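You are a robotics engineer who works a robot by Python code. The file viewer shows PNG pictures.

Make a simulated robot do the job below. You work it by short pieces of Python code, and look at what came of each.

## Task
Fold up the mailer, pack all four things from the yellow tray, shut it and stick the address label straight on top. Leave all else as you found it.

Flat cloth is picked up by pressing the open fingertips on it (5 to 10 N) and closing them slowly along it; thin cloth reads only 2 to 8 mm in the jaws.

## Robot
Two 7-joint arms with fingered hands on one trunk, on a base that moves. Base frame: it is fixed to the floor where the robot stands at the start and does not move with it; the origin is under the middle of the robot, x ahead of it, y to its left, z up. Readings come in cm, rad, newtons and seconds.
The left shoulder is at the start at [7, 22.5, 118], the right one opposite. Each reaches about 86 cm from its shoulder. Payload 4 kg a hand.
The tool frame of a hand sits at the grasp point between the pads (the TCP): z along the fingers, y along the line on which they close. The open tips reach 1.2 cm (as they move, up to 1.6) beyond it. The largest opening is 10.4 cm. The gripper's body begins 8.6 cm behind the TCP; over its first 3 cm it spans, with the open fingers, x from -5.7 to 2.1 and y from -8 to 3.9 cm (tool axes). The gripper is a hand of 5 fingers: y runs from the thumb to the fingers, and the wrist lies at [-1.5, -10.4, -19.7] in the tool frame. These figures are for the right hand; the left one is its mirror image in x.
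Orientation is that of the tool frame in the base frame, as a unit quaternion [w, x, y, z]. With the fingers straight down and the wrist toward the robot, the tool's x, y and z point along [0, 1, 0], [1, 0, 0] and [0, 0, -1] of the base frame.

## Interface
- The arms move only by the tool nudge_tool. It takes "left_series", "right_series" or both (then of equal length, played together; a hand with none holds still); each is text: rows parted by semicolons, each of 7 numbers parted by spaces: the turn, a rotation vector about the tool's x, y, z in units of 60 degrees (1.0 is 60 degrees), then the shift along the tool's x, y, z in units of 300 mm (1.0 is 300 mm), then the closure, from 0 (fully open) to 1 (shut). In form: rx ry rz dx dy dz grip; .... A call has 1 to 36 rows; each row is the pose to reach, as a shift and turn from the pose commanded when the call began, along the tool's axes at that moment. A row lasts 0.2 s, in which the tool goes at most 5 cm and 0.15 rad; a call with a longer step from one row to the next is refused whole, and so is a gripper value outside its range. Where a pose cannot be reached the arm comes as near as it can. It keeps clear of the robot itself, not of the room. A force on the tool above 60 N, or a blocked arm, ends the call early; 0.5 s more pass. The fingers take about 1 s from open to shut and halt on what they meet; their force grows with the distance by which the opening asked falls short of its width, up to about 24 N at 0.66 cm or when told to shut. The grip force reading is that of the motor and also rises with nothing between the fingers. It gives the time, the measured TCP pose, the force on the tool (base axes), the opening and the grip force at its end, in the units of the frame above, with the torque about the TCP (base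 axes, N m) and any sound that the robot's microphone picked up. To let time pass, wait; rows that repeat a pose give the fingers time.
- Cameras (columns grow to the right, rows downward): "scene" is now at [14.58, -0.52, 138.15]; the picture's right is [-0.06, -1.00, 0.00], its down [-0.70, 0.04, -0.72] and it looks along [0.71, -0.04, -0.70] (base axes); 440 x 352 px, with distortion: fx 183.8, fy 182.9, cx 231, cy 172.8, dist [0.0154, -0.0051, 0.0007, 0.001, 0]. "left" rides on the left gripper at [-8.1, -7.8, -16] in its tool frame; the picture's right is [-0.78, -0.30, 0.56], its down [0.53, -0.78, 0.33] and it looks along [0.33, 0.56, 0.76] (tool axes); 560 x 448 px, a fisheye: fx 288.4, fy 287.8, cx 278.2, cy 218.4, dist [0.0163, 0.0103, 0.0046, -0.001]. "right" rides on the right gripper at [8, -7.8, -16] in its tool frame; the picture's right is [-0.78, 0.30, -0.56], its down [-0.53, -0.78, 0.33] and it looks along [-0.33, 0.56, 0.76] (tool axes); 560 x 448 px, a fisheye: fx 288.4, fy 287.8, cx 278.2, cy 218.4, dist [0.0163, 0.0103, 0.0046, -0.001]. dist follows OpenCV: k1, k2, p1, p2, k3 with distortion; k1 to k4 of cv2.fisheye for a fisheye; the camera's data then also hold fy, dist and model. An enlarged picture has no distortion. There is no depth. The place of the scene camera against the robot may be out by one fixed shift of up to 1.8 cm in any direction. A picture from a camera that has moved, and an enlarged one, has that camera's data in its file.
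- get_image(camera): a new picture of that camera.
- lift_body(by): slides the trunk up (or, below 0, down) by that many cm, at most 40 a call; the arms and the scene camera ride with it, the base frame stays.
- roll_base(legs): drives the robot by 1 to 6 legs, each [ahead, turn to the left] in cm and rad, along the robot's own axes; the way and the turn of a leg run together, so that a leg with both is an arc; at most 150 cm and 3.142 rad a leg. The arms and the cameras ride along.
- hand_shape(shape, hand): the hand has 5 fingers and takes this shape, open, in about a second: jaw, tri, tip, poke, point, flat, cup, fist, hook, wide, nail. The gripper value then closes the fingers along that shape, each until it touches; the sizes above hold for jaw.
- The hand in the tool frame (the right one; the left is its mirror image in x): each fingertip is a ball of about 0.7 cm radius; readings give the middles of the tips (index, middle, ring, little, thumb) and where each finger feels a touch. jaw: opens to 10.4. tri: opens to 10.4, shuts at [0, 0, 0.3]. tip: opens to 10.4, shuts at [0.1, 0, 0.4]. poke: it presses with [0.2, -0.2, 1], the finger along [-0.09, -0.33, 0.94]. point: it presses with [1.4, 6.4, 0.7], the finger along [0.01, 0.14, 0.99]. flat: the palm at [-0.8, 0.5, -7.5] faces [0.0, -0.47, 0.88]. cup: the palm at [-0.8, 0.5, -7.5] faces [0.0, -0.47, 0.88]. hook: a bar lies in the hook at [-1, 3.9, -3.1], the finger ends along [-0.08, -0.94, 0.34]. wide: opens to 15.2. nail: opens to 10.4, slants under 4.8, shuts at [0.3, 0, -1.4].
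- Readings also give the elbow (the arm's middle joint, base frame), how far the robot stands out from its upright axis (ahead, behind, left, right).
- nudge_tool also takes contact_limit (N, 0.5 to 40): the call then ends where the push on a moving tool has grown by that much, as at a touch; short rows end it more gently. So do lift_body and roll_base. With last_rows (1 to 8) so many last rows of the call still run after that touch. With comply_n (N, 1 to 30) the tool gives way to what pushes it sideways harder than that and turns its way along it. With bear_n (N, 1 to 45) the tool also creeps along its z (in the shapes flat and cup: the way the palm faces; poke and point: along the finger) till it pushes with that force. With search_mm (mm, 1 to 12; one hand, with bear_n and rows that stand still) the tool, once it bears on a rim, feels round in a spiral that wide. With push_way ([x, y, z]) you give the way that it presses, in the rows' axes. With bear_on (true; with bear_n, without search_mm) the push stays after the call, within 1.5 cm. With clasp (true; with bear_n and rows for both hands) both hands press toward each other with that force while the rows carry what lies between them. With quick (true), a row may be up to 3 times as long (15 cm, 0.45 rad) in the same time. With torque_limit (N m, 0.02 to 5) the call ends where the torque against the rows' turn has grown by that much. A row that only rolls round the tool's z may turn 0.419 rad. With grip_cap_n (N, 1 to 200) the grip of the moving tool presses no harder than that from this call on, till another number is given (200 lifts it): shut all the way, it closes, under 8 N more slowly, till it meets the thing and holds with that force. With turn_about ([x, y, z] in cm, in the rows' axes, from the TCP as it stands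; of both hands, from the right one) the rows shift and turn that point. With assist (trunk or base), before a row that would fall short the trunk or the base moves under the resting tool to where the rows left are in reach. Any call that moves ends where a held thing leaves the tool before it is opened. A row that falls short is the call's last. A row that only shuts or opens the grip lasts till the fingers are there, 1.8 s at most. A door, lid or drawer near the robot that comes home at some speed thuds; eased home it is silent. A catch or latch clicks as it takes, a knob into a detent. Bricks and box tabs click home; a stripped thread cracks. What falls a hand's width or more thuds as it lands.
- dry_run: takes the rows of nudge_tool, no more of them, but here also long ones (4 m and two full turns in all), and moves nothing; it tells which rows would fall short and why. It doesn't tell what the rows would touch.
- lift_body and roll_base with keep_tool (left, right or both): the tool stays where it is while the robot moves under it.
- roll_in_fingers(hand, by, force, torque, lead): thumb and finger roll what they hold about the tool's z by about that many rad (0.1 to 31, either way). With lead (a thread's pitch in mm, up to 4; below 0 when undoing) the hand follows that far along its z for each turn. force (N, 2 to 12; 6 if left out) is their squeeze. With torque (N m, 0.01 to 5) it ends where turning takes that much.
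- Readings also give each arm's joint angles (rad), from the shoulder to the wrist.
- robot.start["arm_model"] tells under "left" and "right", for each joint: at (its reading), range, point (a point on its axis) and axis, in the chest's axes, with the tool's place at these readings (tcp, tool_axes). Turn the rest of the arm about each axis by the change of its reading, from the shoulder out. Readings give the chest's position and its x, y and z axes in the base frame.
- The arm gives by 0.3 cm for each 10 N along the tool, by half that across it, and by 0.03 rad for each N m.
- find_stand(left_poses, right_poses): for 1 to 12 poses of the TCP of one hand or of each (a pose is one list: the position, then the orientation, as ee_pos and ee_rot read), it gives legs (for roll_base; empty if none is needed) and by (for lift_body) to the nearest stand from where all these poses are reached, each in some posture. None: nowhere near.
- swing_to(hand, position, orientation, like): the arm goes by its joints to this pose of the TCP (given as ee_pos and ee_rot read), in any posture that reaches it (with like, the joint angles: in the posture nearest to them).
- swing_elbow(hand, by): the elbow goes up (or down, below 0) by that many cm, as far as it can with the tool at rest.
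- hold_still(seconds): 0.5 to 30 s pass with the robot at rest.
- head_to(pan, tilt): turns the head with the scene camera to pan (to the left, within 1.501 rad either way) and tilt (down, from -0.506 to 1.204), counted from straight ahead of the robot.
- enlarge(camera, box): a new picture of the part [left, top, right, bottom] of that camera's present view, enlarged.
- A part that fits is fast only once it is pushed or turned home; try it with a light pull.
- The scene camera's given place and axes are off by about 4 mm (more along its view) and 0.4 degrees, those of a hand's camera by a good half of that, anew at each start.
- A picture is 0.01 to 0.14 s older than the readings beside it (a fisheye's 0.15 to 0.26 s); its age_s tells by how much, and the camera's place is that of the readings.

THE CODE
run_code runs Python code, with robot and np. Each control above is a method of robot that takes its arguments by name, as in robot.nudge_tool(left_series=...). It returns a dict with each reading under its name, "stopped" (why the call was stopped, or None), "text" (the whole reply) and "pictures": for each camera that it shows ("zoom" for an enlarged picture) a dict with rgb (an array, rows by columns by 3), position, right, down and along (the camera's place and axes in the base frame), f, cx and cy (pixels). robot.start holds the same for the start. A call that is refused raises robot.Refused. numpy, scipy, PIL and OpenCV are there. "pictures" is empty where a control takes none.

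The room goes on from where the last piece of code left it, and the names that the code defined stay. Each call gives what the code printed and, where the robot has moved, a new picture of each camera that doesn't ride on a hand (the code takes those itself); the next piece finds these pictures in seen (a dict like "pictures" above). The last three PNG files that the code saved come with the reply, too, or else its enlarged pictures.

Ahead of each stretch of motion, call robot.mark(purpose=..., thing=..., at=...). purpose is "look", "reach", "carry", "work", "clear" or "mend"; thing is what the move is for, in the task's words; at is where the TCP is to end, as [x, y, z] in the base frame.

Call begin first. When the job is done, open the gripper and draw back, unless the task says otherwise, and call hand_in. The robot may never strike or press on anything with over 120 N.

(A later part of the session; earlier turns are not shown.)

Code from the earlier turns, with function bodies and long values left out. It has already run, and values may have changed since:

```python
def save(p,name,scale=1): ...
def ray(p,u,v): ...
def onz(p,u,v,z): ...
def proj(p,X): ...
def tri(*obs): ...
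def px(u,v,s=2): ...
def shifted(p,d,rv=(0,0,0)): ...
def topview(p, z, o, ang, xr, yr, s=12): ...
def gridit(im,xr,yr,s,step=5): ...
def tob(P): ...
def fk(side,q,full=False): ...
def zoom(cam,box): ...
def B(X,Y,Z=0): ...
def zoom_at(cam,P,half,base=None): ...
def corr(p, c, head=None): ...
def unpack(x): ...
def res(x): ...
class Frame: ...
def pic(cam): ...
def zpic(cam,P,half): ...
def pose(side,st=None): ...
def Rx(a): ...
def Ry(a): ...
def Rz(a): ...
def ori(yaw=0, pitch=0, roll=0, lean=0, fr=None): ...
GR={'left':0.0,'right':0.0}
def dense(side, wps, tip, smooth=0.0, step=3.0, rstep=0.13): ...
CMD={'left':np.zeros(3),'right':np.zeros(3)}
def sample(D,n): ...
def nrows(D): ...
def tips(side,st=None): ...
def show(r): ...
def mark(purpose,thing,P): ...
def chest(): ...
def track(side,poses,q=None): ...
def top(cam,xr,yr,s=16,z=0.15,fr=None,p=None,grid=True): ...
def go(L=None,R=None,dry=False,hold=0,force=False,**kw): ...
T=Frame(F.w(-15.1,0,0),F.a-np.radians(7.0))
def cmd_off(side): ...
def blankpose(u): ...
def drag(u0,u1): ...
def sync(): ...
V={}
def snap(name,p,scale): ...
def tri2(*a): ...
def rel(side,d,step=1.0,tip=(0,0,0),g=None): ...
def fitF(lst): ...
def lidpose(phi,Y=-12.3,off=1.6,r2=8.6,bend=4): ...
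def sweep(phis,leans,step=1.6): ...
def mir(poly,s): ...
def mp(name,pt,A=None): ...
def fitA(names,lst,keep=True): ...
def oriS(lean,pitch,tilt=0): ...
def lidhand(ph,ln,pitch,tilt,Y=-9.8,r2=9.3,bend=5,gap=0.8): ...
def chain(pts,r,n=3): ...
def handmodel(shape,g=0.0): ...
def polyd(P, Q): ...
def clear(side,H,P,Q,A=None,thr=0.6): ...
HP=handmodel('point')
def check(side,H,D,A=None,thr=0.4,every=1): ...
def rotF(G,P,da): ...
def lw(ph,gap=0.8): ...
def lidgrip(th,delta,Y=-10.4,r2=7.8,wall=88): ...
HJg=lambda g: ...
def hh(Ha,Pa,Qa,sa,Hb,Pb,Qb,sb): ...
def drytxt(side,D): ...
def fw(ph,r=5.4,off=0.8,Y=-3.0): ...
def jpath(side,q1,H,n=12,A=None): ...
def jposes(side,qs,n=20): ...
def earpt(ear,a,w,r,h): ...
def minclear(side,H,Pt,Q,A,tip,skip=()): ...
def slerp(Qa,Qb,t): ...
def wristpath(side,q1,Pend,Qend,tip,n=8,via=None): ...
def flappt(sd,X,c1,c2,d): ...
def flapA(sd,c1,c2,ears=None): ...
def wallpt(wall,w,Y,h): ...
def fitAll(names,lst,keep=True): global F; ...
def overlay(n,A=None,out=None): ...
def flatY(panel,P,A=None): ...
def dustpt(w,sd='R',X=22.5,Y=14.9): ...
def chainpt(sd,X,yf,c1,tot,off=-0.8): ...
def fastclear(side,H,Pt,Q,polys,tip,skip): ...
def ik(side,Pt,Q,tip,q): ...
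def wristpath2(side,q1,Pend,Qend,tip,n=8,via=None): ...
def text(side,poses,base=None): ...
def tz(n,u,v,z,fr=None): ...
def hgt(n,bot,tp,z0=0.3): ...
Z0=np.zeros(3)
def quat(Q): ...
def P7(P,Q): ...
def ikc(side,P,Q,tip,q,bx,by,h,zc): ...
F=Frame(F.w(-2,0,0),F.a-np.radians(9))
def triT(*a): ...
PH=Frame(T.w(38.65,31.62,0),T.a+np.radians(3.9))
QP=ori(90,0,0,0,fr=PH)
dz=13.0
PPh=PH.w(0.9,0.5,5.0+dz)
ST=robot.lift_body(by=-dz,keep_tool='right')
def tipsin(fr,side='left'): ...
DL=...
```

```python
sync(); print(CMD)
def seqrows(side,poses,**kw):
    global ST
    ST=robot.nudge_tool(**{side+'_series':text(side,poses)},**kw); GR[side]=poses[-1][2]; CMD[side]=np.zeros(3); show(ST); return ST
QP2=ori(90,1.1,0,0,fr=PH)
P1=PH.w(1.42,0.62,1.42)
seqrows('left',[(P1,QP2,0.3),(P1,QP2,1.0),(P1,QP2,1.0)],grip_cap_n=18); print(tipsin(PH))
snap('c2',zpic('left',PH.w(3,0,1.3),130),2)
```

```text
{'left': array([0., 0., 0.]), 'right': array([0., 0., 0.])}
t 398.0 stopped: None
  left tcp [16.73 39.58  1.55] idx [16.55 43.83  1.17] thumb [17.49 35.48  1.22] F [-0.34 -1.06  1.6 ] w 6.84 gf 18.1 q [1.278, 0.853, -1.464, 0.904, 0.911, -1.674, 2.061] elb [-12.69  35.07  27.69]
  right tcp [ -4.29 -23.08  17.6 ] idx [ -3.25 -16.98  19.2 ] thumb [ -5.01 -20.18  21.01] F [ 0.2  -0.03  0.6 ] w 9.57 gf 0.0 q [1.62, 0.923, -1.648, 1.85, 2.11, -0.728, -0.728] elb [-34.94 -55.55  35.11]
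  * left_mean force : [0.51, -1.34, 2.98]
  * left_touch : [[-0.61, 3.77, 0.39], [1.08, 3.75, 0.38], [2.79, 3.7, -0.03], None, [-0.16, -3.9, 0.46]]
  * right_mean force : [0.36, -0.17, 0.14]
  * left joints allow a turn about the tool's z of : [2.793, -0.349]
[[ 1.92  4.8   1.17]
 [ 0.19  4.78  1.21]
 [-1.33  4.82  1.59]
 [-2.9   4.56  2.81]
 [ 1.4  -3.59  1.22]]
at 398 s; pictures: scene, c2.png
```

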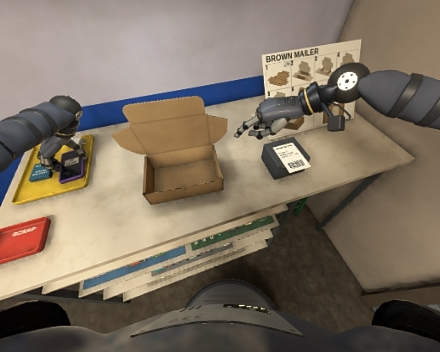

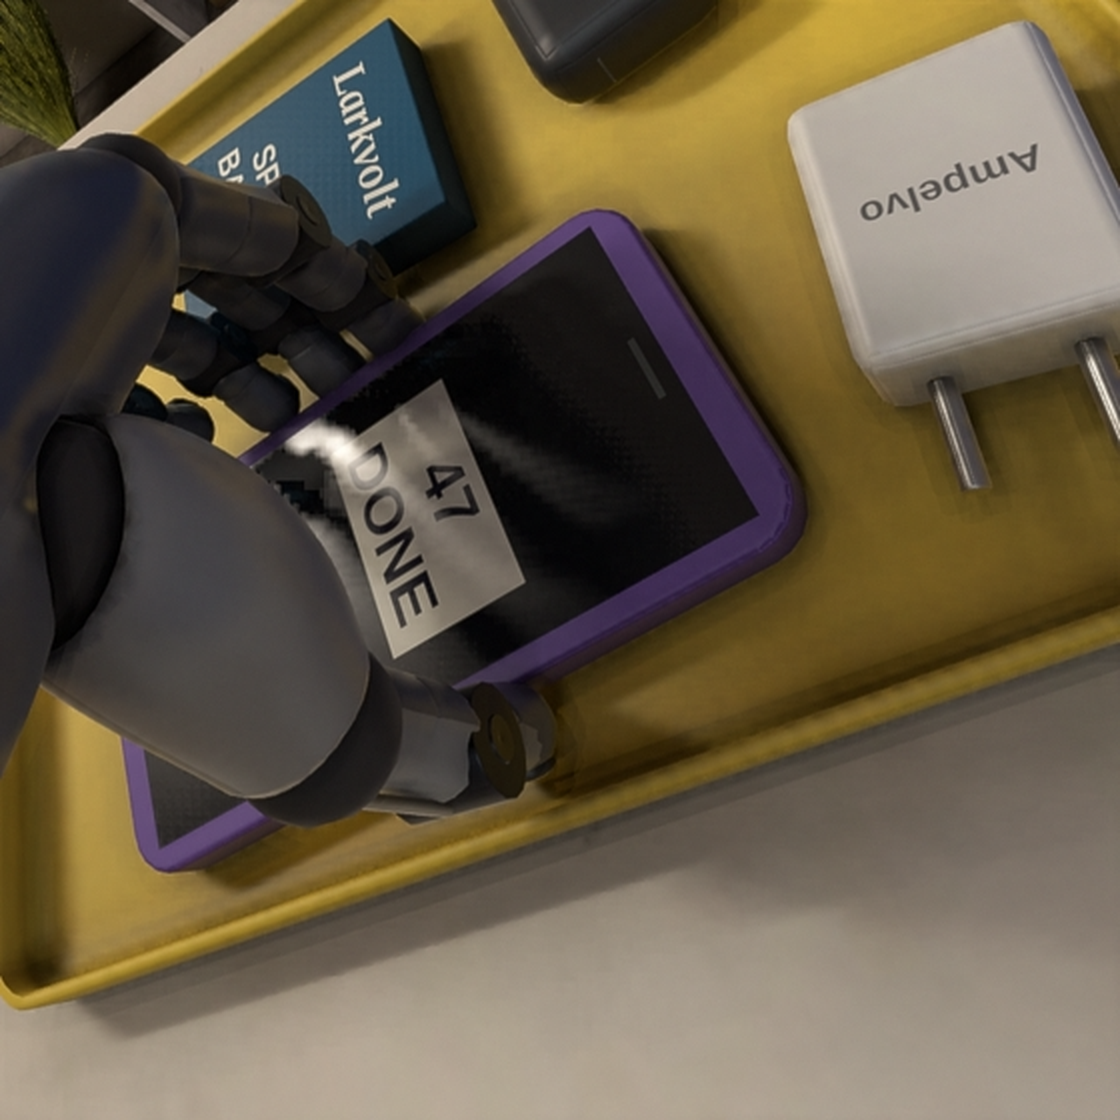

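```python
def boxspheres(c,half,r=0.5):
    xs=[np.linspace(-h+r,h-r,max(2,int(2*h/1.5)+1)) if h>r else [0] for h in half]
    return np.array([[-(c[0]+x),c[1]+y,c[2]+z,r] for x in xs[0] for y in xs[1] for z in xs[2]])   # stored right-handed, mirrored for left
Hp=HJg(0.3); Hp['item']=boxspheres((1.15,0,0.6),(7.4,3.63,0.5))
def carry_path(P0,Q0,g,Pend,Qend,zc=11.0,yaw_mid=None,lift=3.0):
    b=T.b(P0); e=F.b(Pend)
    y0=np.degrees(np.arctan2(*(T.R.T@Q0[:,1])[[1,0]])); y1=np.degrees(np.arctan2(*(T.R.T@Qend[:,1])[[1,0]]))
    return [(P0+[0,0,lift],Q0,g,1.2),(T.w(0.45*b[0]+0.55*20,0.45*b[1]+0.55*19,zc-1),ori(y0+0.45*(y1-y0),4,0,0,fr=T),g,3.2),
            (F.w(-1.8,15,zc),ori(y0+0.8*(y1-y0),8,0,0,fr=T),g,3.2),(F.w(e[0]-1.0,e[1]+1.0,zc-0.8),ori(y1,7,0,0,fr=T),g,3.2),(F.w(e[0]-0.2,e[1],e[2]+2.0),Qend,g,2.2),(Pend+[0,0,0.7],Qend,g,1.0)]
sync(); P0,Q0=pose('left')
Qe=ori(-2,1.1,0,0); Pe=F.w(1.1,-0.2,1.35)
DL=dense('left',carry_path(P0,Q0,1.0,Pe,Qe),Z0,smooth=0.5)
check('left',Hp,DL,None,1.2)
ps=go(L=DL,dry=True)
print([a[0][5].round(2) for a in track('left',ps['left'])])
print(min(hh(Hp,p_,q_,'left',HP,*pose('right'),'right') for p_,q_,g_ in ps['left']))
```

```text
row 0 [('idx', 'table', 1.2), ('mid', 'table', 1.1), ('thumb', 'table', 1.1), ('item', 'table', 1.0)]
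 row 13 [('item', 'dustL', 1.0)]
 row 22 [('lit', 'lid', 1.2)]
 row 23 [('ring', 'back', 1.2), ('lit', 'lid', 1.2), ('item', 'floor', 1.2)]
 row 24 [('idx', 'floor', 0.9), ('idx', 'table', 1.1), ('mid', 'floor', 0.8), ('mid', 'back', 1.2), ('mid', 'table', 1.0), ('ring', 'back', 1.1), ('lit', 'lid', 1.2), ('thumb', 'floor', 0.8), ('thumb', 'table', 1.0), ('item', 'floor', 0.7), ('item', 'table', 0.9)]
25 rows: every row is in reach
  end left q [ 1.24  0.75 -1.62  2.07  0.56 -1.46  1.63] elb [-11.19  32.39  25.94] wr [-9.66  1.67 21.57] maxerr 3.692088357856443e-14
[np.float64(-1.69), np.float64(-1.71), np.float64(-1.74), np.float64(-1.74), np.float64(-1.74), np.float64(-1.73), np.float64(-1.72), np.float64(-1.71), np.float64(-1.69), np.float64(-1.68), np.float64(-1.68), np.float64(-1.68), np.float64(-1.69), np.float64(-1.7), np.float64(-1.7), np.float64(-1.7), np.float64(-1.69), np.float64(-1.67), np.float64(-1.64), np.float64(-1.59), np.float64(-1.56), np.float64(-1.53), np.float64(-1.49), np.float64(-1.47), np.float64(-1.46)]
(6.9, 'cam', 'idx')
at 398 s; pictures: scene
```

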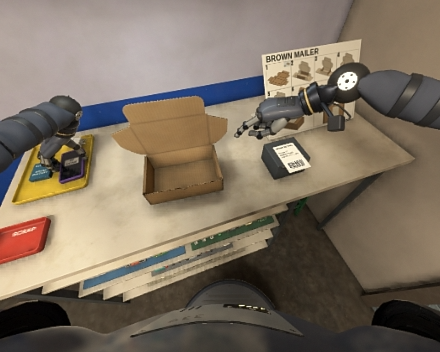

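```python
mark('carry','phone into the mailer',Pe)
go(L=dense('left',[(P0+[0,0,2.6],Q0,1.0,0.9)],Z0),hold=2); print(tipsin(PH))
snap('c2',zpic('left',PH.w(3,0,3.9),130),2)
snap('t',zpic('scene',PH.w(0,0,3),30),2.5)
```

```text
t 399.3 stopped: None
  left tcp [16.66 39.52  4.11] idx [16.48 43.77  3.75] thumb [17.39 35.5   3.74] F [-0.01  0.71 -2.  ] w 6.83 gf 17.8 q [1.312, 0.878, -1.452, 0.953, 0.901, -1.731, 2.054] elb [-12.31  36.05  28.62]
  right tcp [ -4.26 -23.04  17.6 ] idx [ -3.21 -16.94  19.2 ] thumb [ -4.98 -20.13  21.01] F [ 0.49  0.64 -0.1 ] w 9.57 gf 0.1 q [1.62, 0.923, -1.648, 1.85, 2.11, -0.728, -0.728] elb [-34.94 -55.55  35.11]
  * left_mean force : [0.2, 0.04, -1.81]
  * left_touch : [[-0.62, 3.79, 0.44], [1.06, 3.81, 0.36], [2.73, 3.67, 0.21], None, [-0.01, -3.61, 0.35]]
  * right_mean force : [0.1, 0.23, -0.21]
  * left joints allow a turn about the tool's z of : [2.967, -0.524]
[[ 1.84  4.76  3.75]
 [ 0.11  4.74  3.79]
 [-1.41  4.77  4.17]
 [-2.91  4.49  5.47]
 [ 1.3  -3.55  3.74]]
at 399 s; pictures: scene, c2.png, t.png
```

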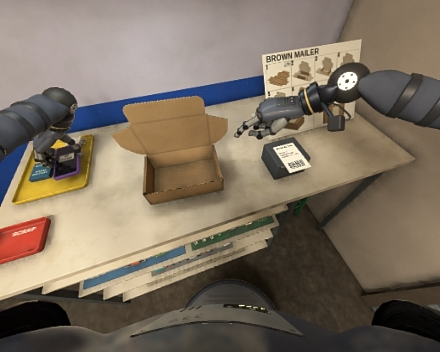

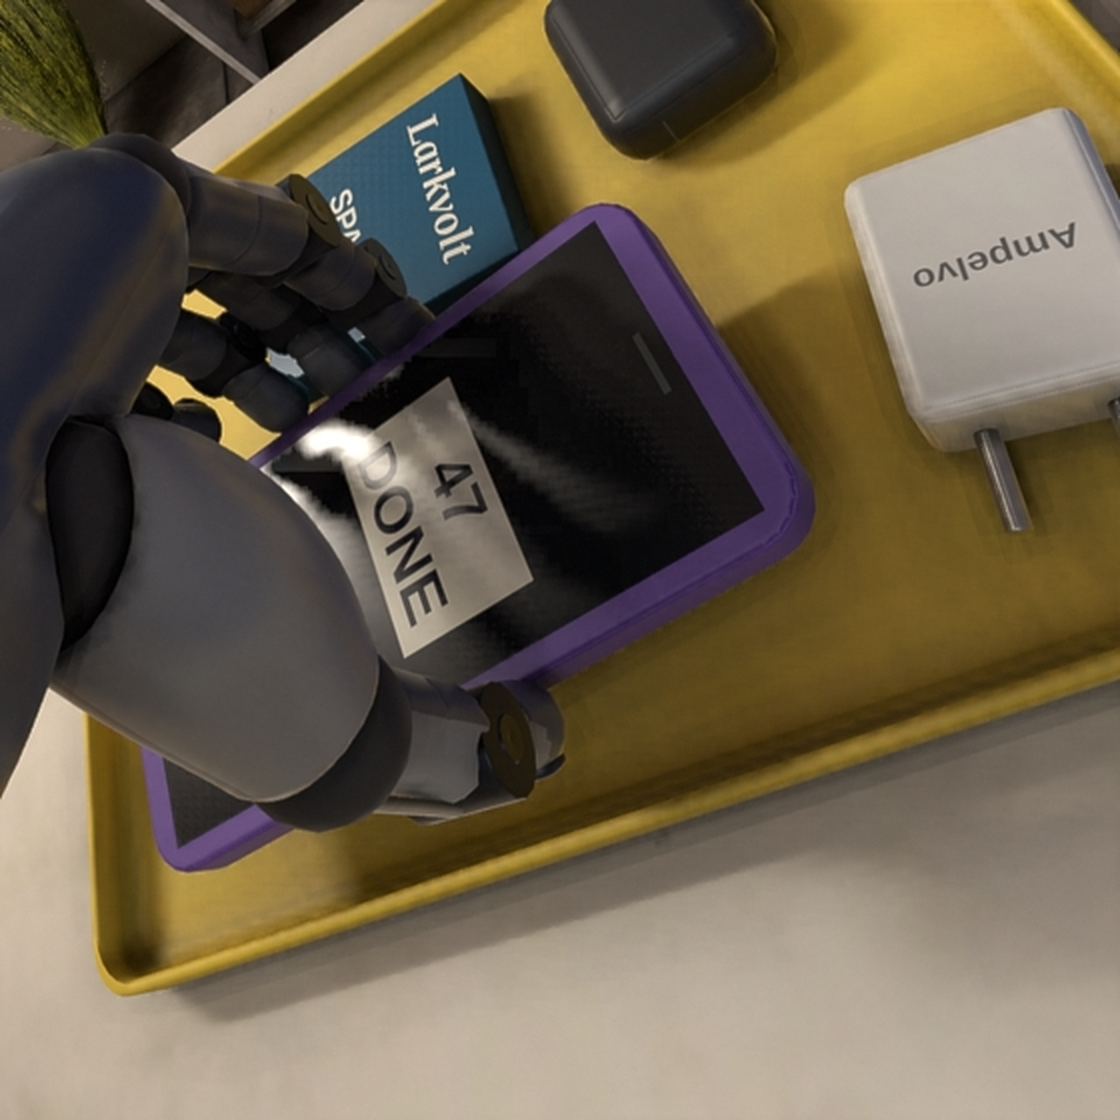

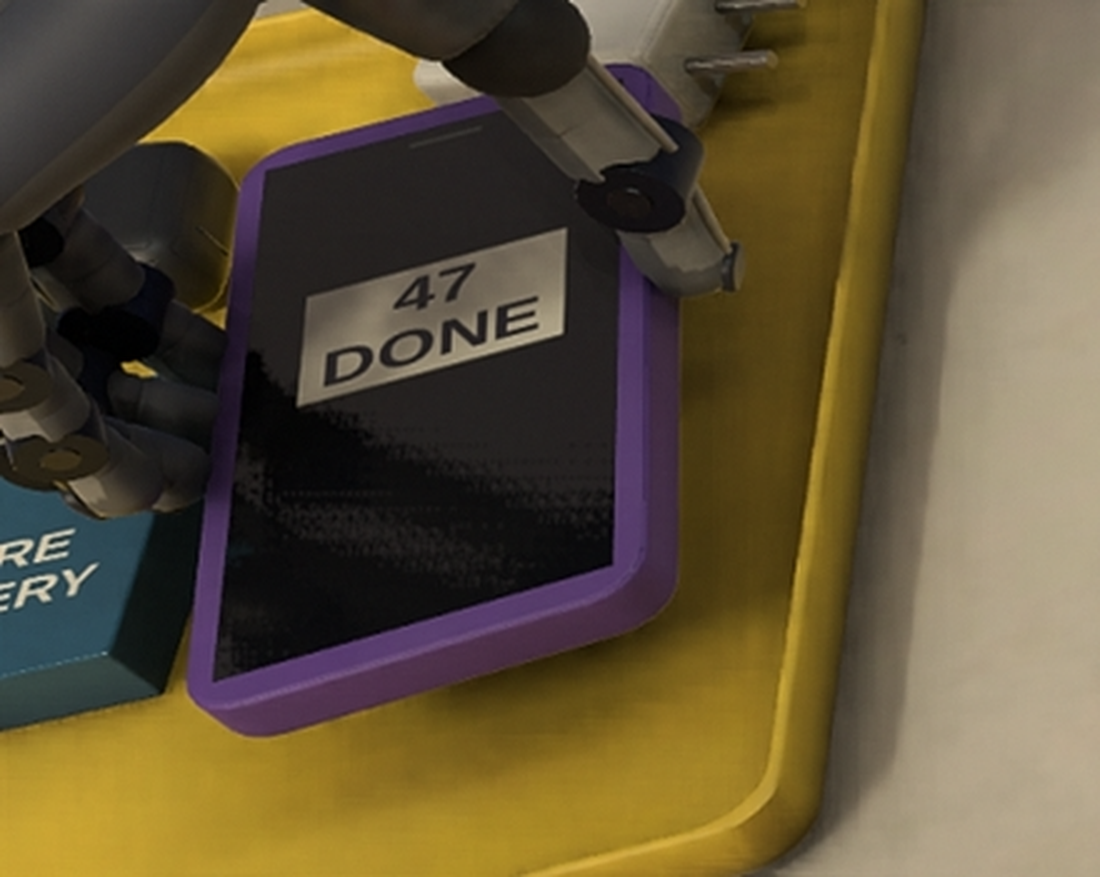

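```python
def carry_path(P0,Q0,g,Pend,Qend,zc=11.0,lift=3.0,sp=3.2):
    b=T.b(P0); e=F.b(Pend)
    y0=np.degrees(np.arctan2(*(T.R.T@Q0[:,1])[[1,0]])); y1=np.degrees(np.arctan2(*(T.R.T@Qend[:,1])[[1,0]]))
    return [(P0+[0,0,lift],Q0,g,1.5),(T.w(0.4*b[0]+0.6*19,0.4*b[1]+0.6*20,zc-1),ori(y0+0.45*(y1-y0),4,0,0,fr=T),g,sp),
            (F.w(-3.0,14.5,zc),ori(y0+0.8*(y1-y0),8,0,0,fr=T),g,sp),(F.w(e[0]-1.0,e[1]+0.6,zc-0.8),ori(y1,7,0,0,fr=T),g,sp),(F.w(e[0]-0.2,e[1],e[2]+2.0),Qend,g,2.2),(Pend+[0,0,0.8],Qend,g,1.0)]
sync(); P0,Q0=pose('left')
DL=dense('left',carry_path(P0,Q0,1.0,Pe,Qe,lift=1.5),Z0,smooth=0.5)
check('left',Hp,DL,None,1.0)
r_=go(L=DL)
if not r_['stopped']:
    sync(); go(L=rel('left',(0,0,-1.4),0.3),contact_limit=3.5)
snap('a',zpic('scene',F.w(0,0,4),60),2.5); snap('c',pic('left'),2); print(tipsin(F))
```

```text
row 22 [('mid', 'floor', 0.9), ('thumb', 'floor', 0.9), ('item', 'floor', 0.8), ('item', 'table', 1.0)]
t 404.3 stopped: None
  left tcp [ 1.04 -0.31  2.13] idx [ 5.23 -1.06  1.79] thumb [-3.08 -0.21  1.67] F [-1.55  0.51 -0.6 ] w 6.87 gf 18.0 q [1.244, 0.75, -1.62, 2.077, 0.557, -1.464, 1.625] elb [-11.2   32.43  25.92]
  right tcp [ -4.27 -23.06  17.61] idx [ -3.22 -16.96  19.21] thumb [ -4.99 -20.15  21.02] F [0.03 0.2  0.4 ] w 9.57 gf 0.1 q [1.621, 0.923, -1.648, 1.85, 2.11, -0.728, -0.728] elb [-34.94 -55.55  35.11]
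  * left_touch : [[-0.63, 3.83, 0.41], [1.08, 3.87, 0.45], [2.66, 3.74, 0.33], None, [0.05, -3.59, 0.31]]
  * left joints allow a turn about the tool's z of : [4.189, -1.571]
t 405.7 stopped: stopped in row 5 (left hand): the force on the tool changed by as much as was asked; the commanded pose now lies on the row's line, as far along as the tool got
  left tcp [ 1.09 -0.08  1.64] idx [ 5.28 -0.82  1.29] thumb [-3.    0.08  1.24] F [ 0.55  0.33 -0.3 ] w 6.99 gf 18.1 q [1.232, 0.749, -1.621, 2.068, 0.546, -1.459, 1.623] elb [-11.16  32.41  25.93]
  right tcp [ -4.3  -23.05  17.61] idx [ -3.25 -16.95  19.21] thumb [ -5.02 -20.15  21.02] F [-0.56 -0.43  0.4 ] w 9.57 gf 0.1 q [1.621, 0.923, -1.648, 1.85, 2.11, -0.728, -0.728] elb [-34.94 -55.55  35.11]
  * left_touch : [[-0.6, 3.78, 0.35], [1.16, 3.83, 0.45], [2.67, 3.76, 0.19], None, [-0.08, -3.64, 0.27]]
  * left joints allow a turn about the tool's z of : [4.189, -1.571]
  * stopped in row 5 (left hand) : the force on the tool changed by as much as was asked; the commanded pose now lies on the row's line, as far along as the tool got
[[ 5.28 -0.82  1.29]
 [ 5.37  0.87  1.38]
 [ 5.44  2.42  1.72]
 [ 5.22  3.94  3.02]
 [-3.    0.08  1.24]]
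at 406 s; pictures: scene, a.png, c.png
```

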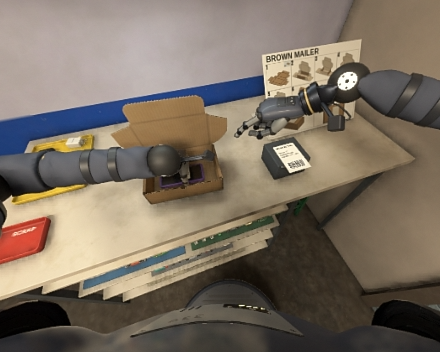

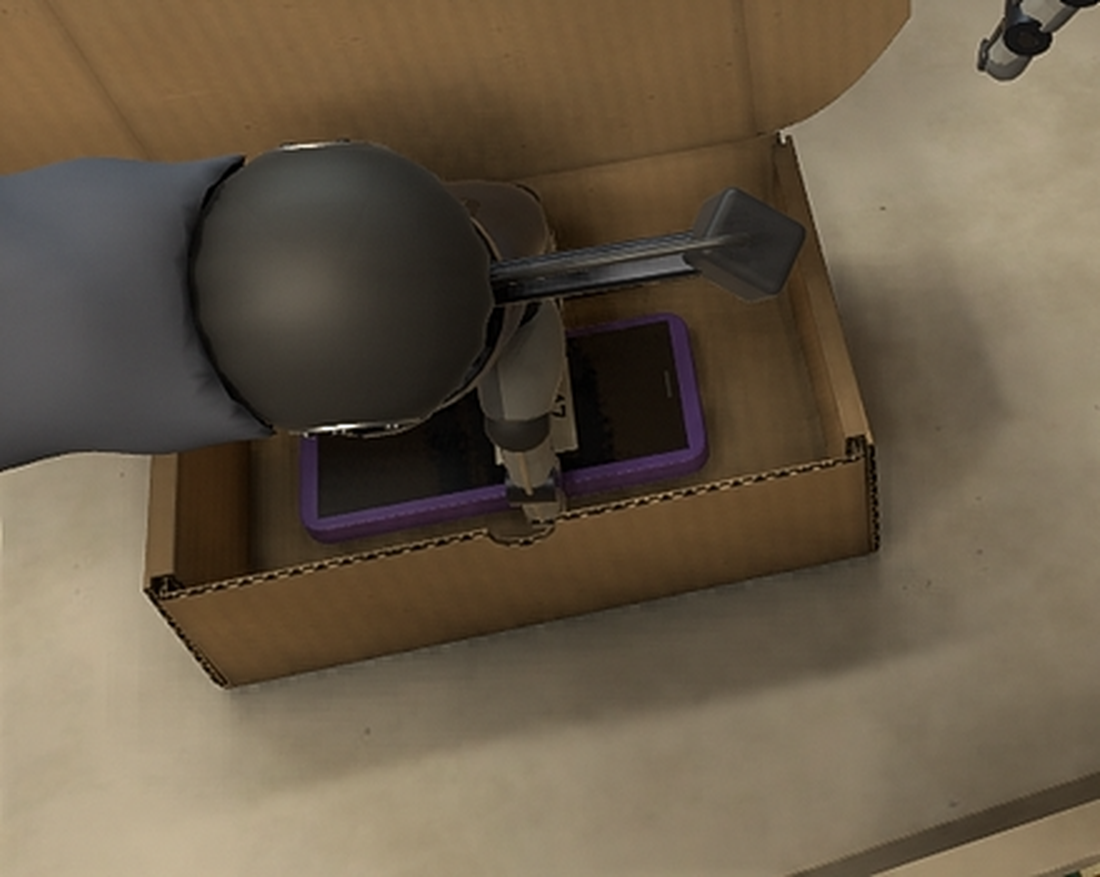

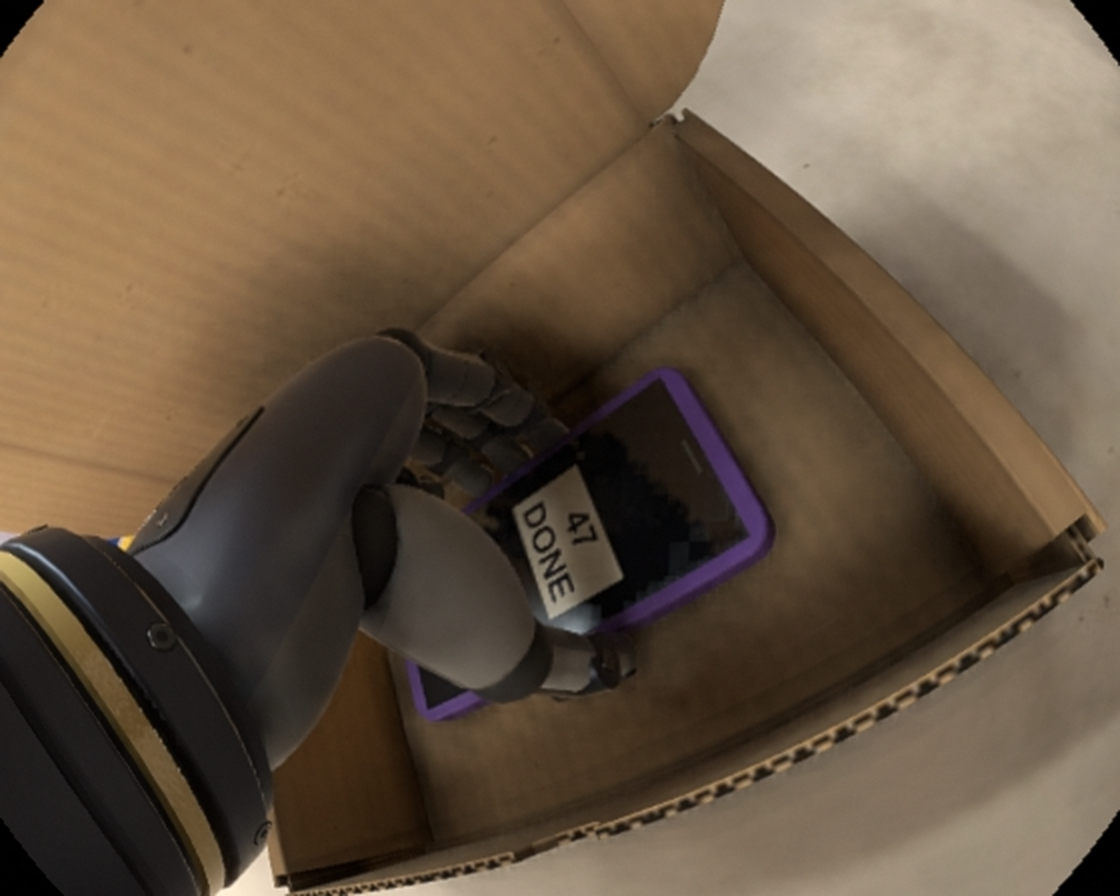

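```python
BA=Frame(T.w(38.72,41.24,0),T.a+np.radians(-1.9))
def release(g,dz=-0.15):
    sync(); p,Q=pose('left'); p=p+CMD['left']+[0,0,dz]
    seqrows('left',[(p,Q,1.0),(p,Q,g)])
def back_path(Pend,Qend,g,zc=10.5,sp=4.0):
    p,Q=pose('left'); e=F.b(p); t_=T.b(Pend)
    y1=np.degrees(np.arctan2(*(T.R.T@Qend[:,1])[[1,0]]))
    return [(p+[0,0,1.8],Q,None,1.3),(F.w(e[0]-1.0,e[1]+0.3,zc-0.8),ori(-2,7,0,0),None,3.2),(F.w(-3.0,15,zc),ori(-2,8,0,0),g,sp),(T.w(0.45*t_[0]+0.55*19,0.45*t_[1]+0.55*22,zc-1),ori(y1,6,0,0,fr=T),g,sp),(Pend+[0,0,4.5]-T.R@np.array([0.6,0.3,0]),Qend,g,sp),(Pend+[0,0,2.2],Qend,g,1.6)]
mark('clear','phone in the mailer',F.w(0,0,10))
release(0.17); print(tipsin(F)); sync()
QB=ori(0,0.8,0,0,fr=BA); PB=BA.w(-0.15,-0.7,1.62)
DL=dense('left',back_path(PB,QB,0.17),Z0,smooth=0.5)
check('left',HJg,DL,None,0.8)
mark('reach','spare battery box',PB)
go(L=DL); sync(); print(tipsin(BA),CMD)
snap('a',zpic('scene',F.w(0,0,4),60),2.5); overlay('a',out='o'); snap('c',pic('left'),2)
top('left',(-7,12),(-8,7),s=50,z=1.6,fr=BA).save('top.png')
```

```text
t 407.4 stopped: None
  left tcp [1.05 0.04 1.51] idx [ 6.03 -0.71  1.28] thumb [-4.06  0.2   1.14] F [-0.59  0.88  0.4 ] w 8.75 gf 8.6 q [1.229, 0.749, -1.621, 2.065, 0.539, -1.454, 1.625] elb [-11.35  32.41  25.56]
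  right tcp [ -4.3  -23.06  17.62] idx [ -3.26 -16.96  19.22] thumb [ -5.02 -20.16  21.03] F [-0.62 -0.12 -0.3 ] w 9.57 gf 0.0 q [1.621, 0.923, -1.648, 1.85, 2.11, -0.728, -0.728] elb [-34.94 -55.55  35.11]
  * left_touch : [None, None, None, None, [-0.15, -5.45, 0.95]]
  * left joints allow a turn about the tool's z of : [4.189, -1.571]
[[ 6.03 -0.71  1.28]
 [ 6.23  0.89  1.24]
 [ 6.2   2.51  1.53]
 [ 5.98  4.07  2.99]
 [-4.06  0.2   1.14]]
 row 0 [('idx', 'back', 0.7), ('mid', 'back', 0.6), ('ring', 'back', 0.5), ('lit', 'back', 0.7)]
 row 1 [('mid', 'back', 0.8), ('ring', 'back', 0.7), ('lit', 'lid', 0.7)]
t 411.6 stopped: None
  left tcp [14.53 47.62  3.59] idx [19.63 47.3   3.28] thumb [ 9.43 47.23  3.27] F [-0.65 -0.32  0.5 ] w 8.74 gf 0.0 q [1.187, 1.431, -1.485, 1.25, 1.494, -0.621, 0.185] elb [-26.07  47.63  32.51]
  right tcp [ -4.28 -23.04  17.6 ] idx [ -3.23 -16.93  19.2 ] thumb [ -5.   -20.13  21.01] F [-0.26  0.34  0.  ] w 9.57 gf 0.0 q [1.616, 0.923, -1.649, 1.85, 2.108, -0.724, -0.731] elb [-34.97 -56.    35.18]
  * left joints allow a turn about the tool's z of : [1.047, -2.094]
[[ 4.99 -1.41  3.28]
 [ 4.97  0.43  3.3 ]
 [ 4.99  1.92  3.56]
 [ 4.74  3.47  5.03]
 [-5.19 -0.73  3.27]] {'left': array([0., 0., 0.]), 'right': array([0., 0., 0.])}
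at 412 s; pictures: scene, o.png, c.png, top.png
```

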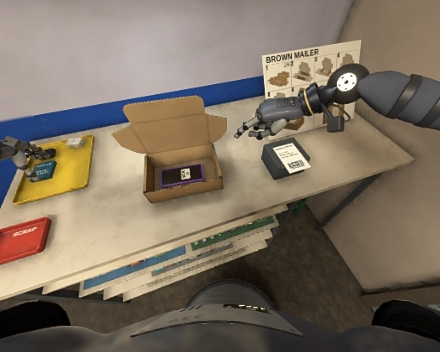

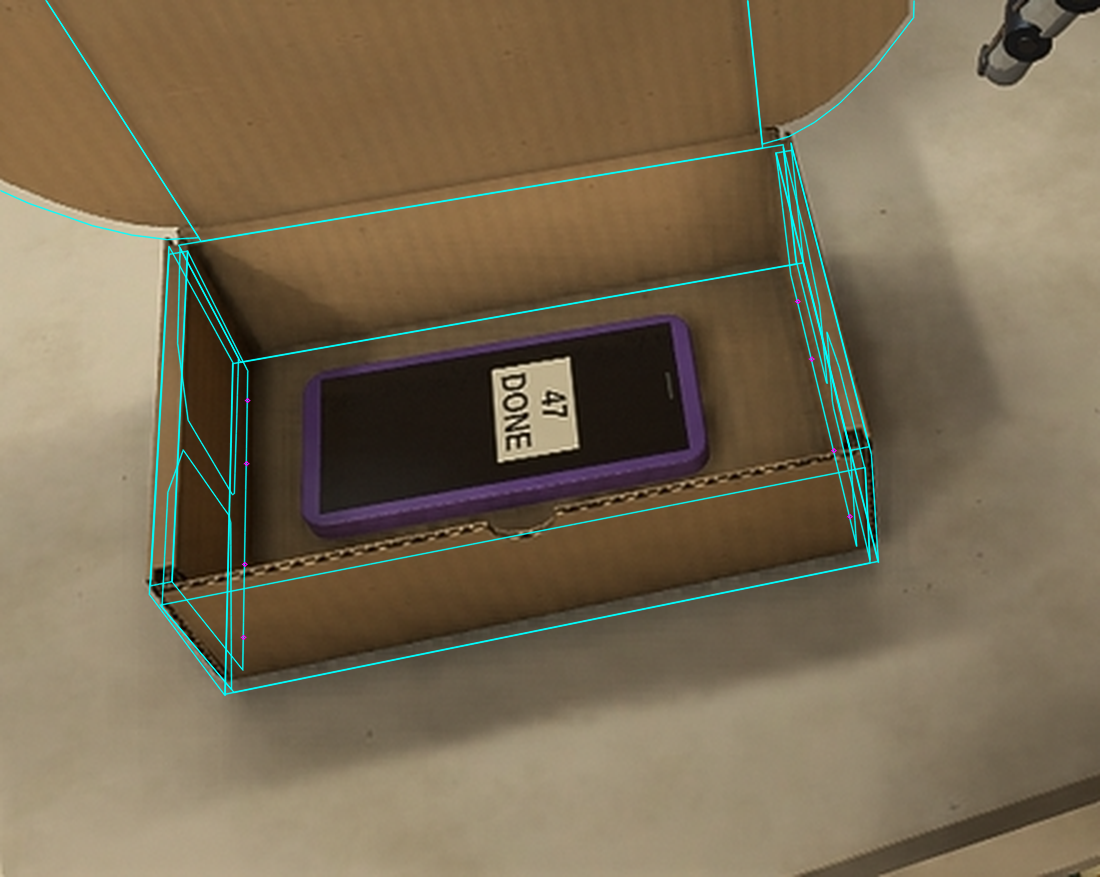

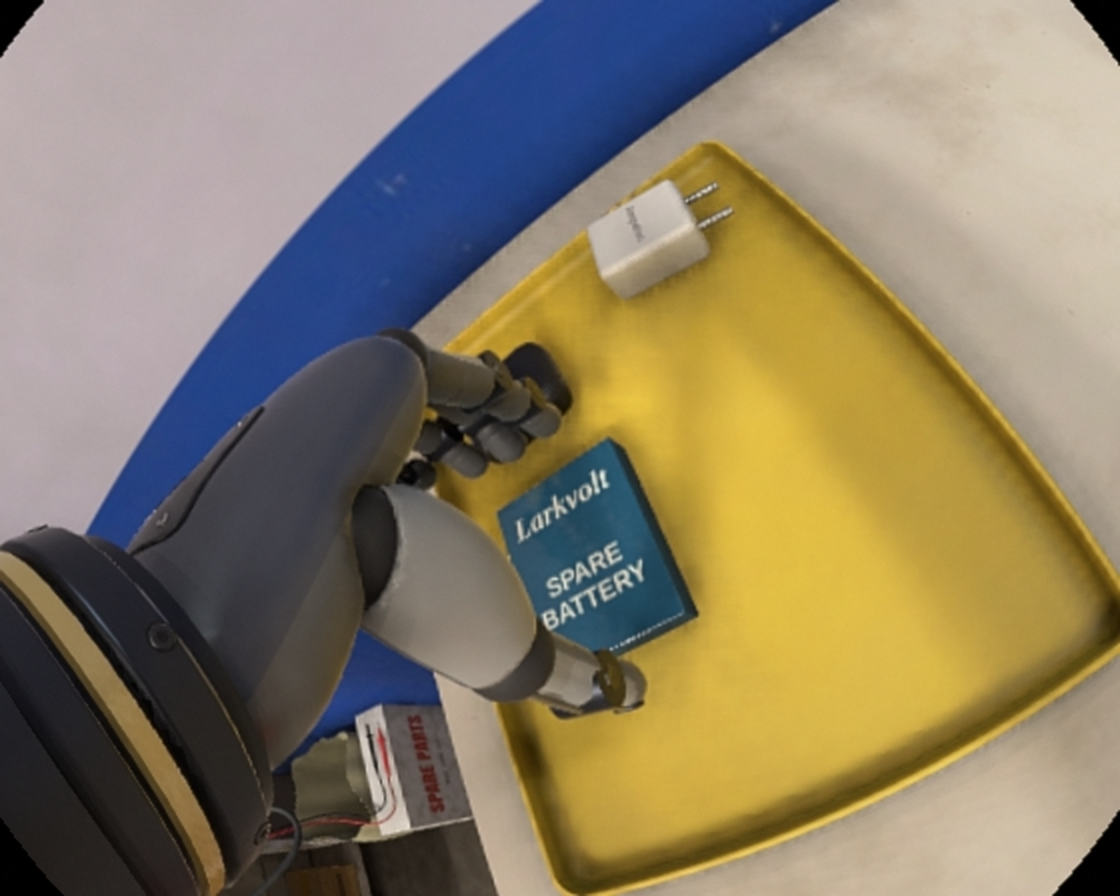

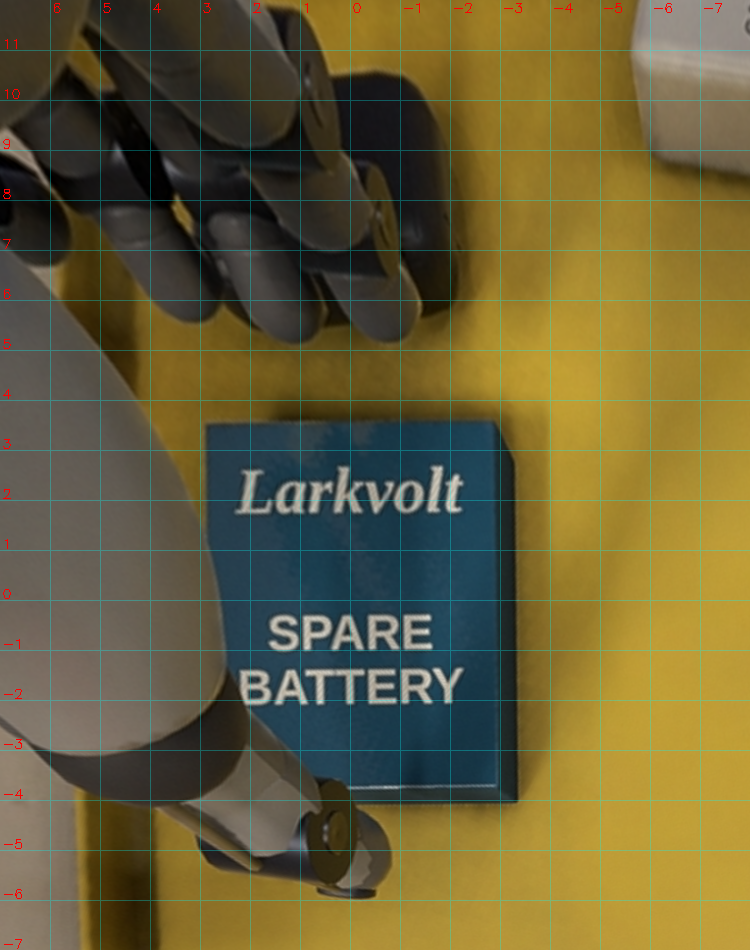

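```python
fitAll(['front','back'],[('a',227,683,'floor',(-7.5,11.55)),('a',877,548,'floor',(-7.5,-11.55)),('a',162,595,'front',(-14.25,11.25)),('a',866,452,'front',(-14.25,-11.25)),('a',178,230,'back',(14.25,11.25)),('a',780,128,'back',(14.25,-11.25)),('a',520,519,'front',(-14.25,0))])
print('phone',[tz('a',*q,1.3,F) for q in((320,379),(670,323),(689,449),(320,512))])
go(L=dense('left',[(BA.w(-0.1,-0.65,2.2),QB,0.17,0.5),(BA.w(-0.1,-0.65,1.64),QB,0.17,0.3)],Z0),contact_limit=4); sync()
p_,Q_=pose('left'); seqrows('left',[(p_+CMD['left'],Q_,1.0),(p_+CMD['left'],Q_,1.0)],grip_cap_n=12); print(tipsin(BA))
snap('c',zpic('left',BA.w(0,0,1.3),130),2)
```

```text
shift [ 0.48 -0.02  0.36] T [19.61 -5.37  0.  ] -5.71 {'front': 86.4, 'back': 85.7} res [-0.  0. -1.  0.  1. -2. -3.  1.  0.  0. -2.  1.  4.  2.]
phone [array([4.44, 7.84, 1.3 ]), array([ 4.  , -5.71,  1.3 ]), array([-2.27, -5.53,  1.3 ]), array([-1.86,  7.95,  1.3 ])]
t 413.1 stopped: None
  left tcp [14.38 47.5   1.63] idx [19.47 47.18  1.32] thumb [ 9.27 47.11  1.31] F [-0.42 -0.14 -0.4 ] w 8.74 gf 0.0 q [1.15, 1.408, -1.496, 1.223, 1.503, -0.576, 0.194] elb [-25.64  47.49  31.86]
  right tcp [ -4.91 -22.98  17.61] idx [ -3.82 -16.89  19.21] thumb [ -5.61 -20.07  21.02] F [-0.62 -0.12  0.3 ] w 9.57 gf 0.1 q [1.616, 0.923, -1.649, 1.85, 2.108, -0.724, -0.731] elb [-35.8  -55.75  35.18]
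  * left joints allow a turn about the tool's z of : [0.0, -2.094]
t 414.4 stopped: None
  left tcp [14.38 47.55  1.64] idx [18.56 47.29  1.37] thumb [ 9.71 47.27  1.3 ] F [0.6  0.72 1.  ] w 7.6 gf 10.8 q [1.15, 1.408, -1.496, 1.223, 1.501, -0.576, 0.194] elb [-25.7   47.43  31.63]
  right tcp [ -4.9  -22.98  17.61] idx [ -3.81 -16.89  19.21] thumb [ -5.6  -20.07  21.02] F [-0.48 -0.54 -0.1 ] w 9.57 gf 0.0 q [1.616, 0.923, -1.649, 1.85, 2.108, -0.724, -0.731] elb [-35.8  -55.75  35.18]
  * left_mean force : [0.16, -0.15, 0.02]
  * left_touch : [[-0.6, 3.62, 0.42], None, None, None, [-0.03, -4.12, 0.33]]
  * right_mean force : [-0.22, -0.18, 0.08]
  * left joints allow a turn about the tool's z of : [0.0, -2.094]
[[ 4.1  -1.26  1.37]
 [ 4.3   0.35  1.27]
 [ 4.14  1.98  1.72]
 [ 3.32  3.58  2.84]
 [-4.72 -0.7   1.3 ]]
at 414 s; pictures: scene, c.png
```

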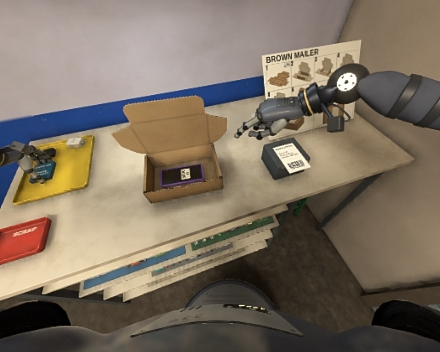

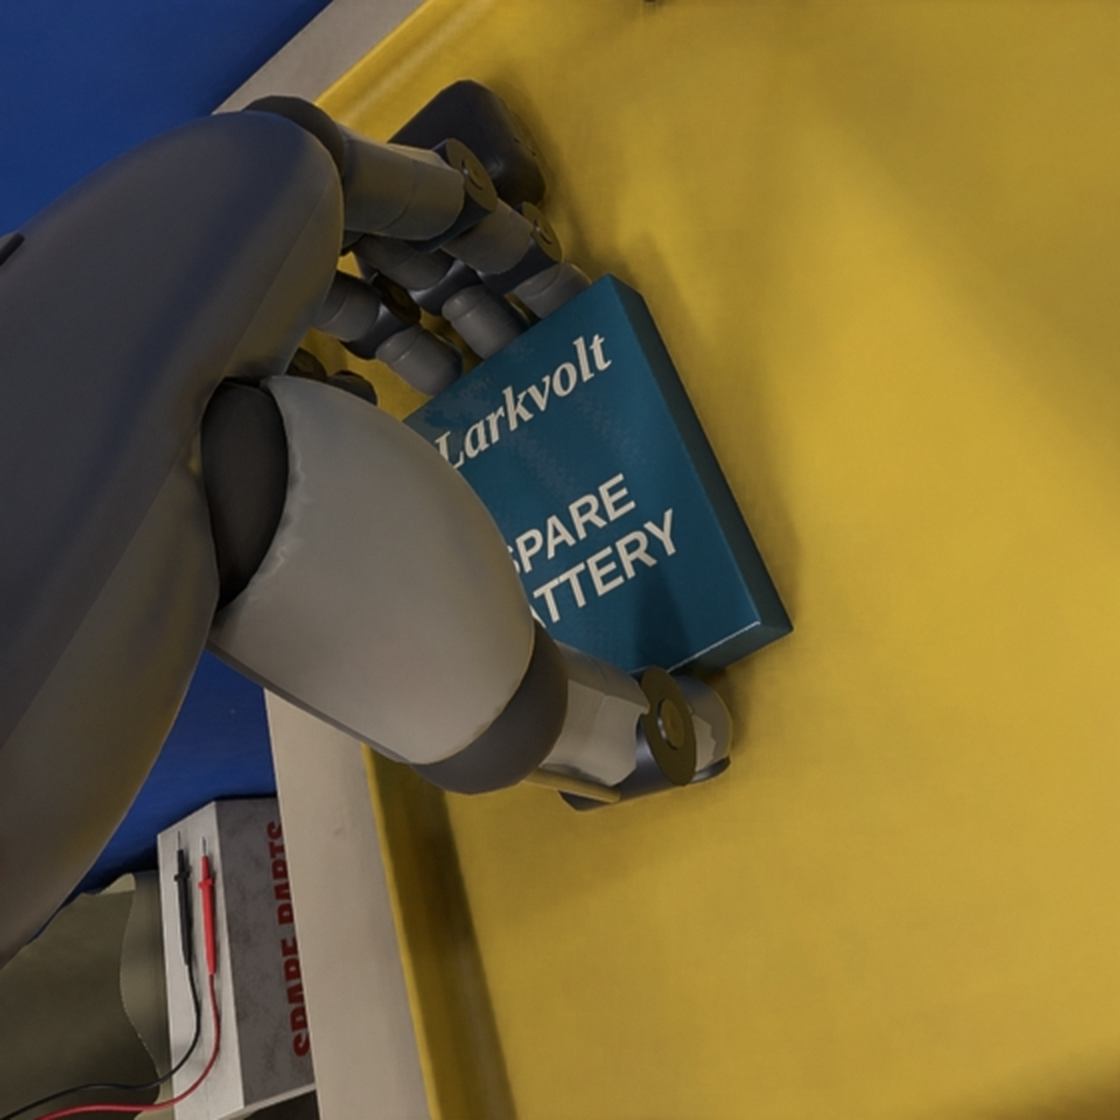

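```python
sync(); P0,Q0=pose('left')
Qe=ori(-2,0.8,0,0); Pe=F.w(1.1,3.9,2.65)
mark('carry','spare battery box into the mailer',Pe)
go(L=dense('left',[(P0+[0,0,2.4],Q0,1.0,0.8)],Z0),grip_cap_n=16); print(tipsin(BA))
snap('c',zpic('left',BA.w(0,0,3.7),130),2)
```

```text
t 415.4 stopped: None
  left tcp [14.47 47.54  4.14] idx [18.65 47.28  3.87] thumb [10.16 47.21  3.74] F [ 0.41 -0.66 -0.5 ] w 7.29 gf 15.8 q [1.183, 1.433, -1.464, 1.251, 1.489, -0.637, 0.192] elb [-26.3   48.09  32.37]
  right tcp [ -4.89 -22.98  17.6 ] idx [ -3.8  -16.89  19.2 ] thumb [ -5.59 -20.07  21.01] F [-0.78  0.21 -0.5 ] w 9.57 gf 0.0 q [1.616, 0.923, -1.649, 1.85, 2.108, -0.724, -0.731] elb [-35.8  -55.75  35.18]
  * left_touch : [[-0.6, 3.75, 0.38], [1.17, 3.66, 0.44], [2.72, 3.63, -0.07], None, [-0.16, -3.89, 0.4]]
  * left joints allow a turn about the tool's z of : [1.047, -2.094]
[[ 4.19 -1.28  3.87]
 [ 4.19  0.33  3.67]
 [ 4.13  2.13  4.18]
 [ 3.97  3.62  5.39]
 [-4.28 -0.78  3.74]]
at 415 s; pictures: scene, c.png
```

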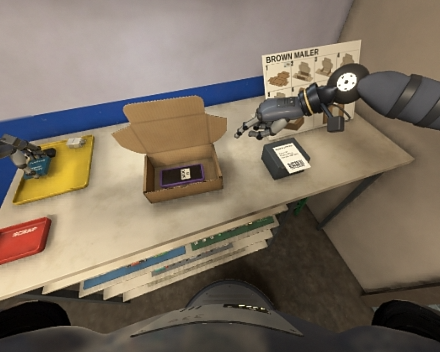

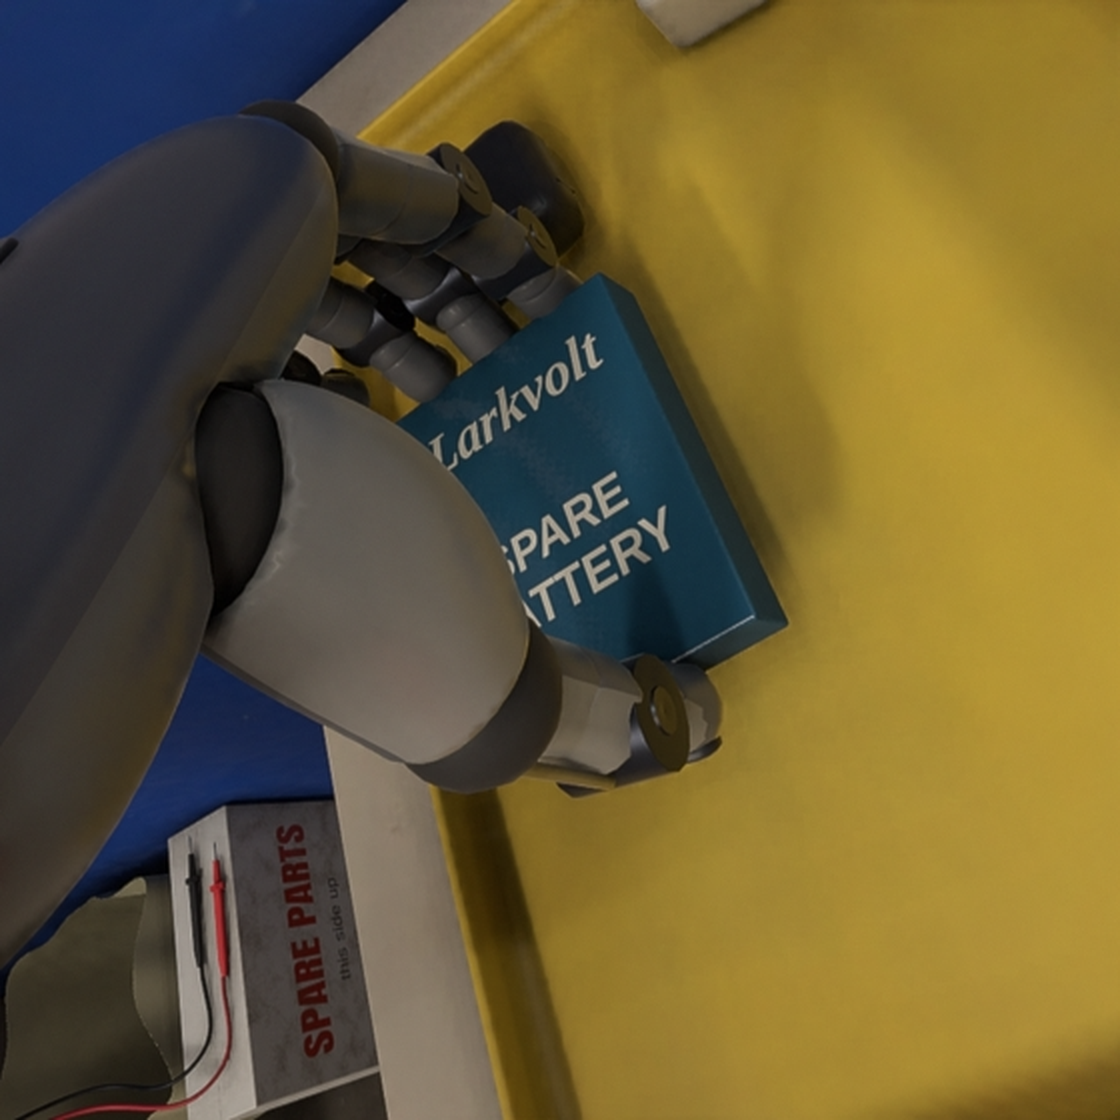

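```python
sync(); P0,Q0=pose('left')
Hb=HJg(0.3); Hb['item']=boxspheres((0.7,0,0.7),(3,3.7,0.6))
DL=dense('left',carry_path(P0,Q0,1.0,Pe,Qe,lift=1.5,sp=3.8),Z0,smooth=0.5)
check('left',Hb,DL,None,0.9)
r_=go(L=DL)
if not r_['stopped']:
    sync(); go(L=rel('left',(0,0,-1.4),0.3),contact_limit=3.5)
snap('a',zpic('scene',F.w(0,0,4),60),2.5); snap('c',pic('left'),2); print(tipsin(F))
```

```text
t 419.5 stopped: None
  left tcp [1.14 3.8  3.29] idx [5.18 2.99 2.93] thumb [-3.29  4.06  2.95] F [-0.17 -0.48 -0.4 ] w 7.35 gf 15.6 q [1.239, 0.881, -1.59, 2.129, 0.576, -1.415, 1.566] elb [-13.48  36.25  27.19]
  right tcp [ -4.91 -22.98  17.6 ] idx [ -3.82 -16.89  19.2 ] thumb [ -5.61 -20.07  21.01] F [-0.24  0.44  0.3 ] w 9.57 gf 0.1 q [1.616, 0.923, -1.649, 1.85, 2.108, -0.724, -0.731] elb [-35.8  -55.75  35.18]
  * left_touch : [[-0.57, 3.65, 0.41], [1.1, 3.65, 0.41], [2.74, 3.64, -0.01], None, [-0.03, -3.97, 0.33]]
  * left joints allow a turn about the tool's z of : [4.189, -1.571]
t 421.0 stopped: stopped in row 5 (left hand): the force on the tool changed by as much as was asked; the commanded pose now lies on the row's line, as far along as the tool got
  left tcp [0.97 3.87 2.71] idx [5.01 3.05 2.36] thumb [-3.46  4.13  2.37] F [ 0.1  -0.01  0.4 ] w 7.32 gf 16.3 q [1.225, 0.88, -1.592, 2.122, 0.562, -1.408, 1.569] elb [-13.55  36.15  26.92]
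  right tcp [ -4.91 -23.    17.59] idx [ -3.83 -16.9   19.19] thumb [ -5.61 -20.09  21.  ] F [ 0.4  -0.05  1.2 ] w 9.57 gf 0.1 q [1.616, 0.923, -1.649, 1.85, 2.108, -0.724, -0.731] elb [-35.8  -55.75  35.18]
  * left_touch : [[-0.65, 3.71, 0.44], [1.03, 3.69, 0.39], [2.72, 3.63, -0.01], None, [0.02, -3.9, 0.35]]
  * left joints allow a turn about the tool's z of : [4.189, -1.571]
  * stopped in row 5 (left hand) : the force on the tool changed by as much as was asked; the commanded pose now lies on the row's line, as far along as the tool got
[[ 5.01  3.05  2.36]
 [ 5.1   4.83  2.32]
 [ 5.18  6.41  2.74]
 [ 5.06  8.06  3.98]
 [-3.46  4.13  2.37]]
at 421 s; pictures: scene, a.png, c.png
```

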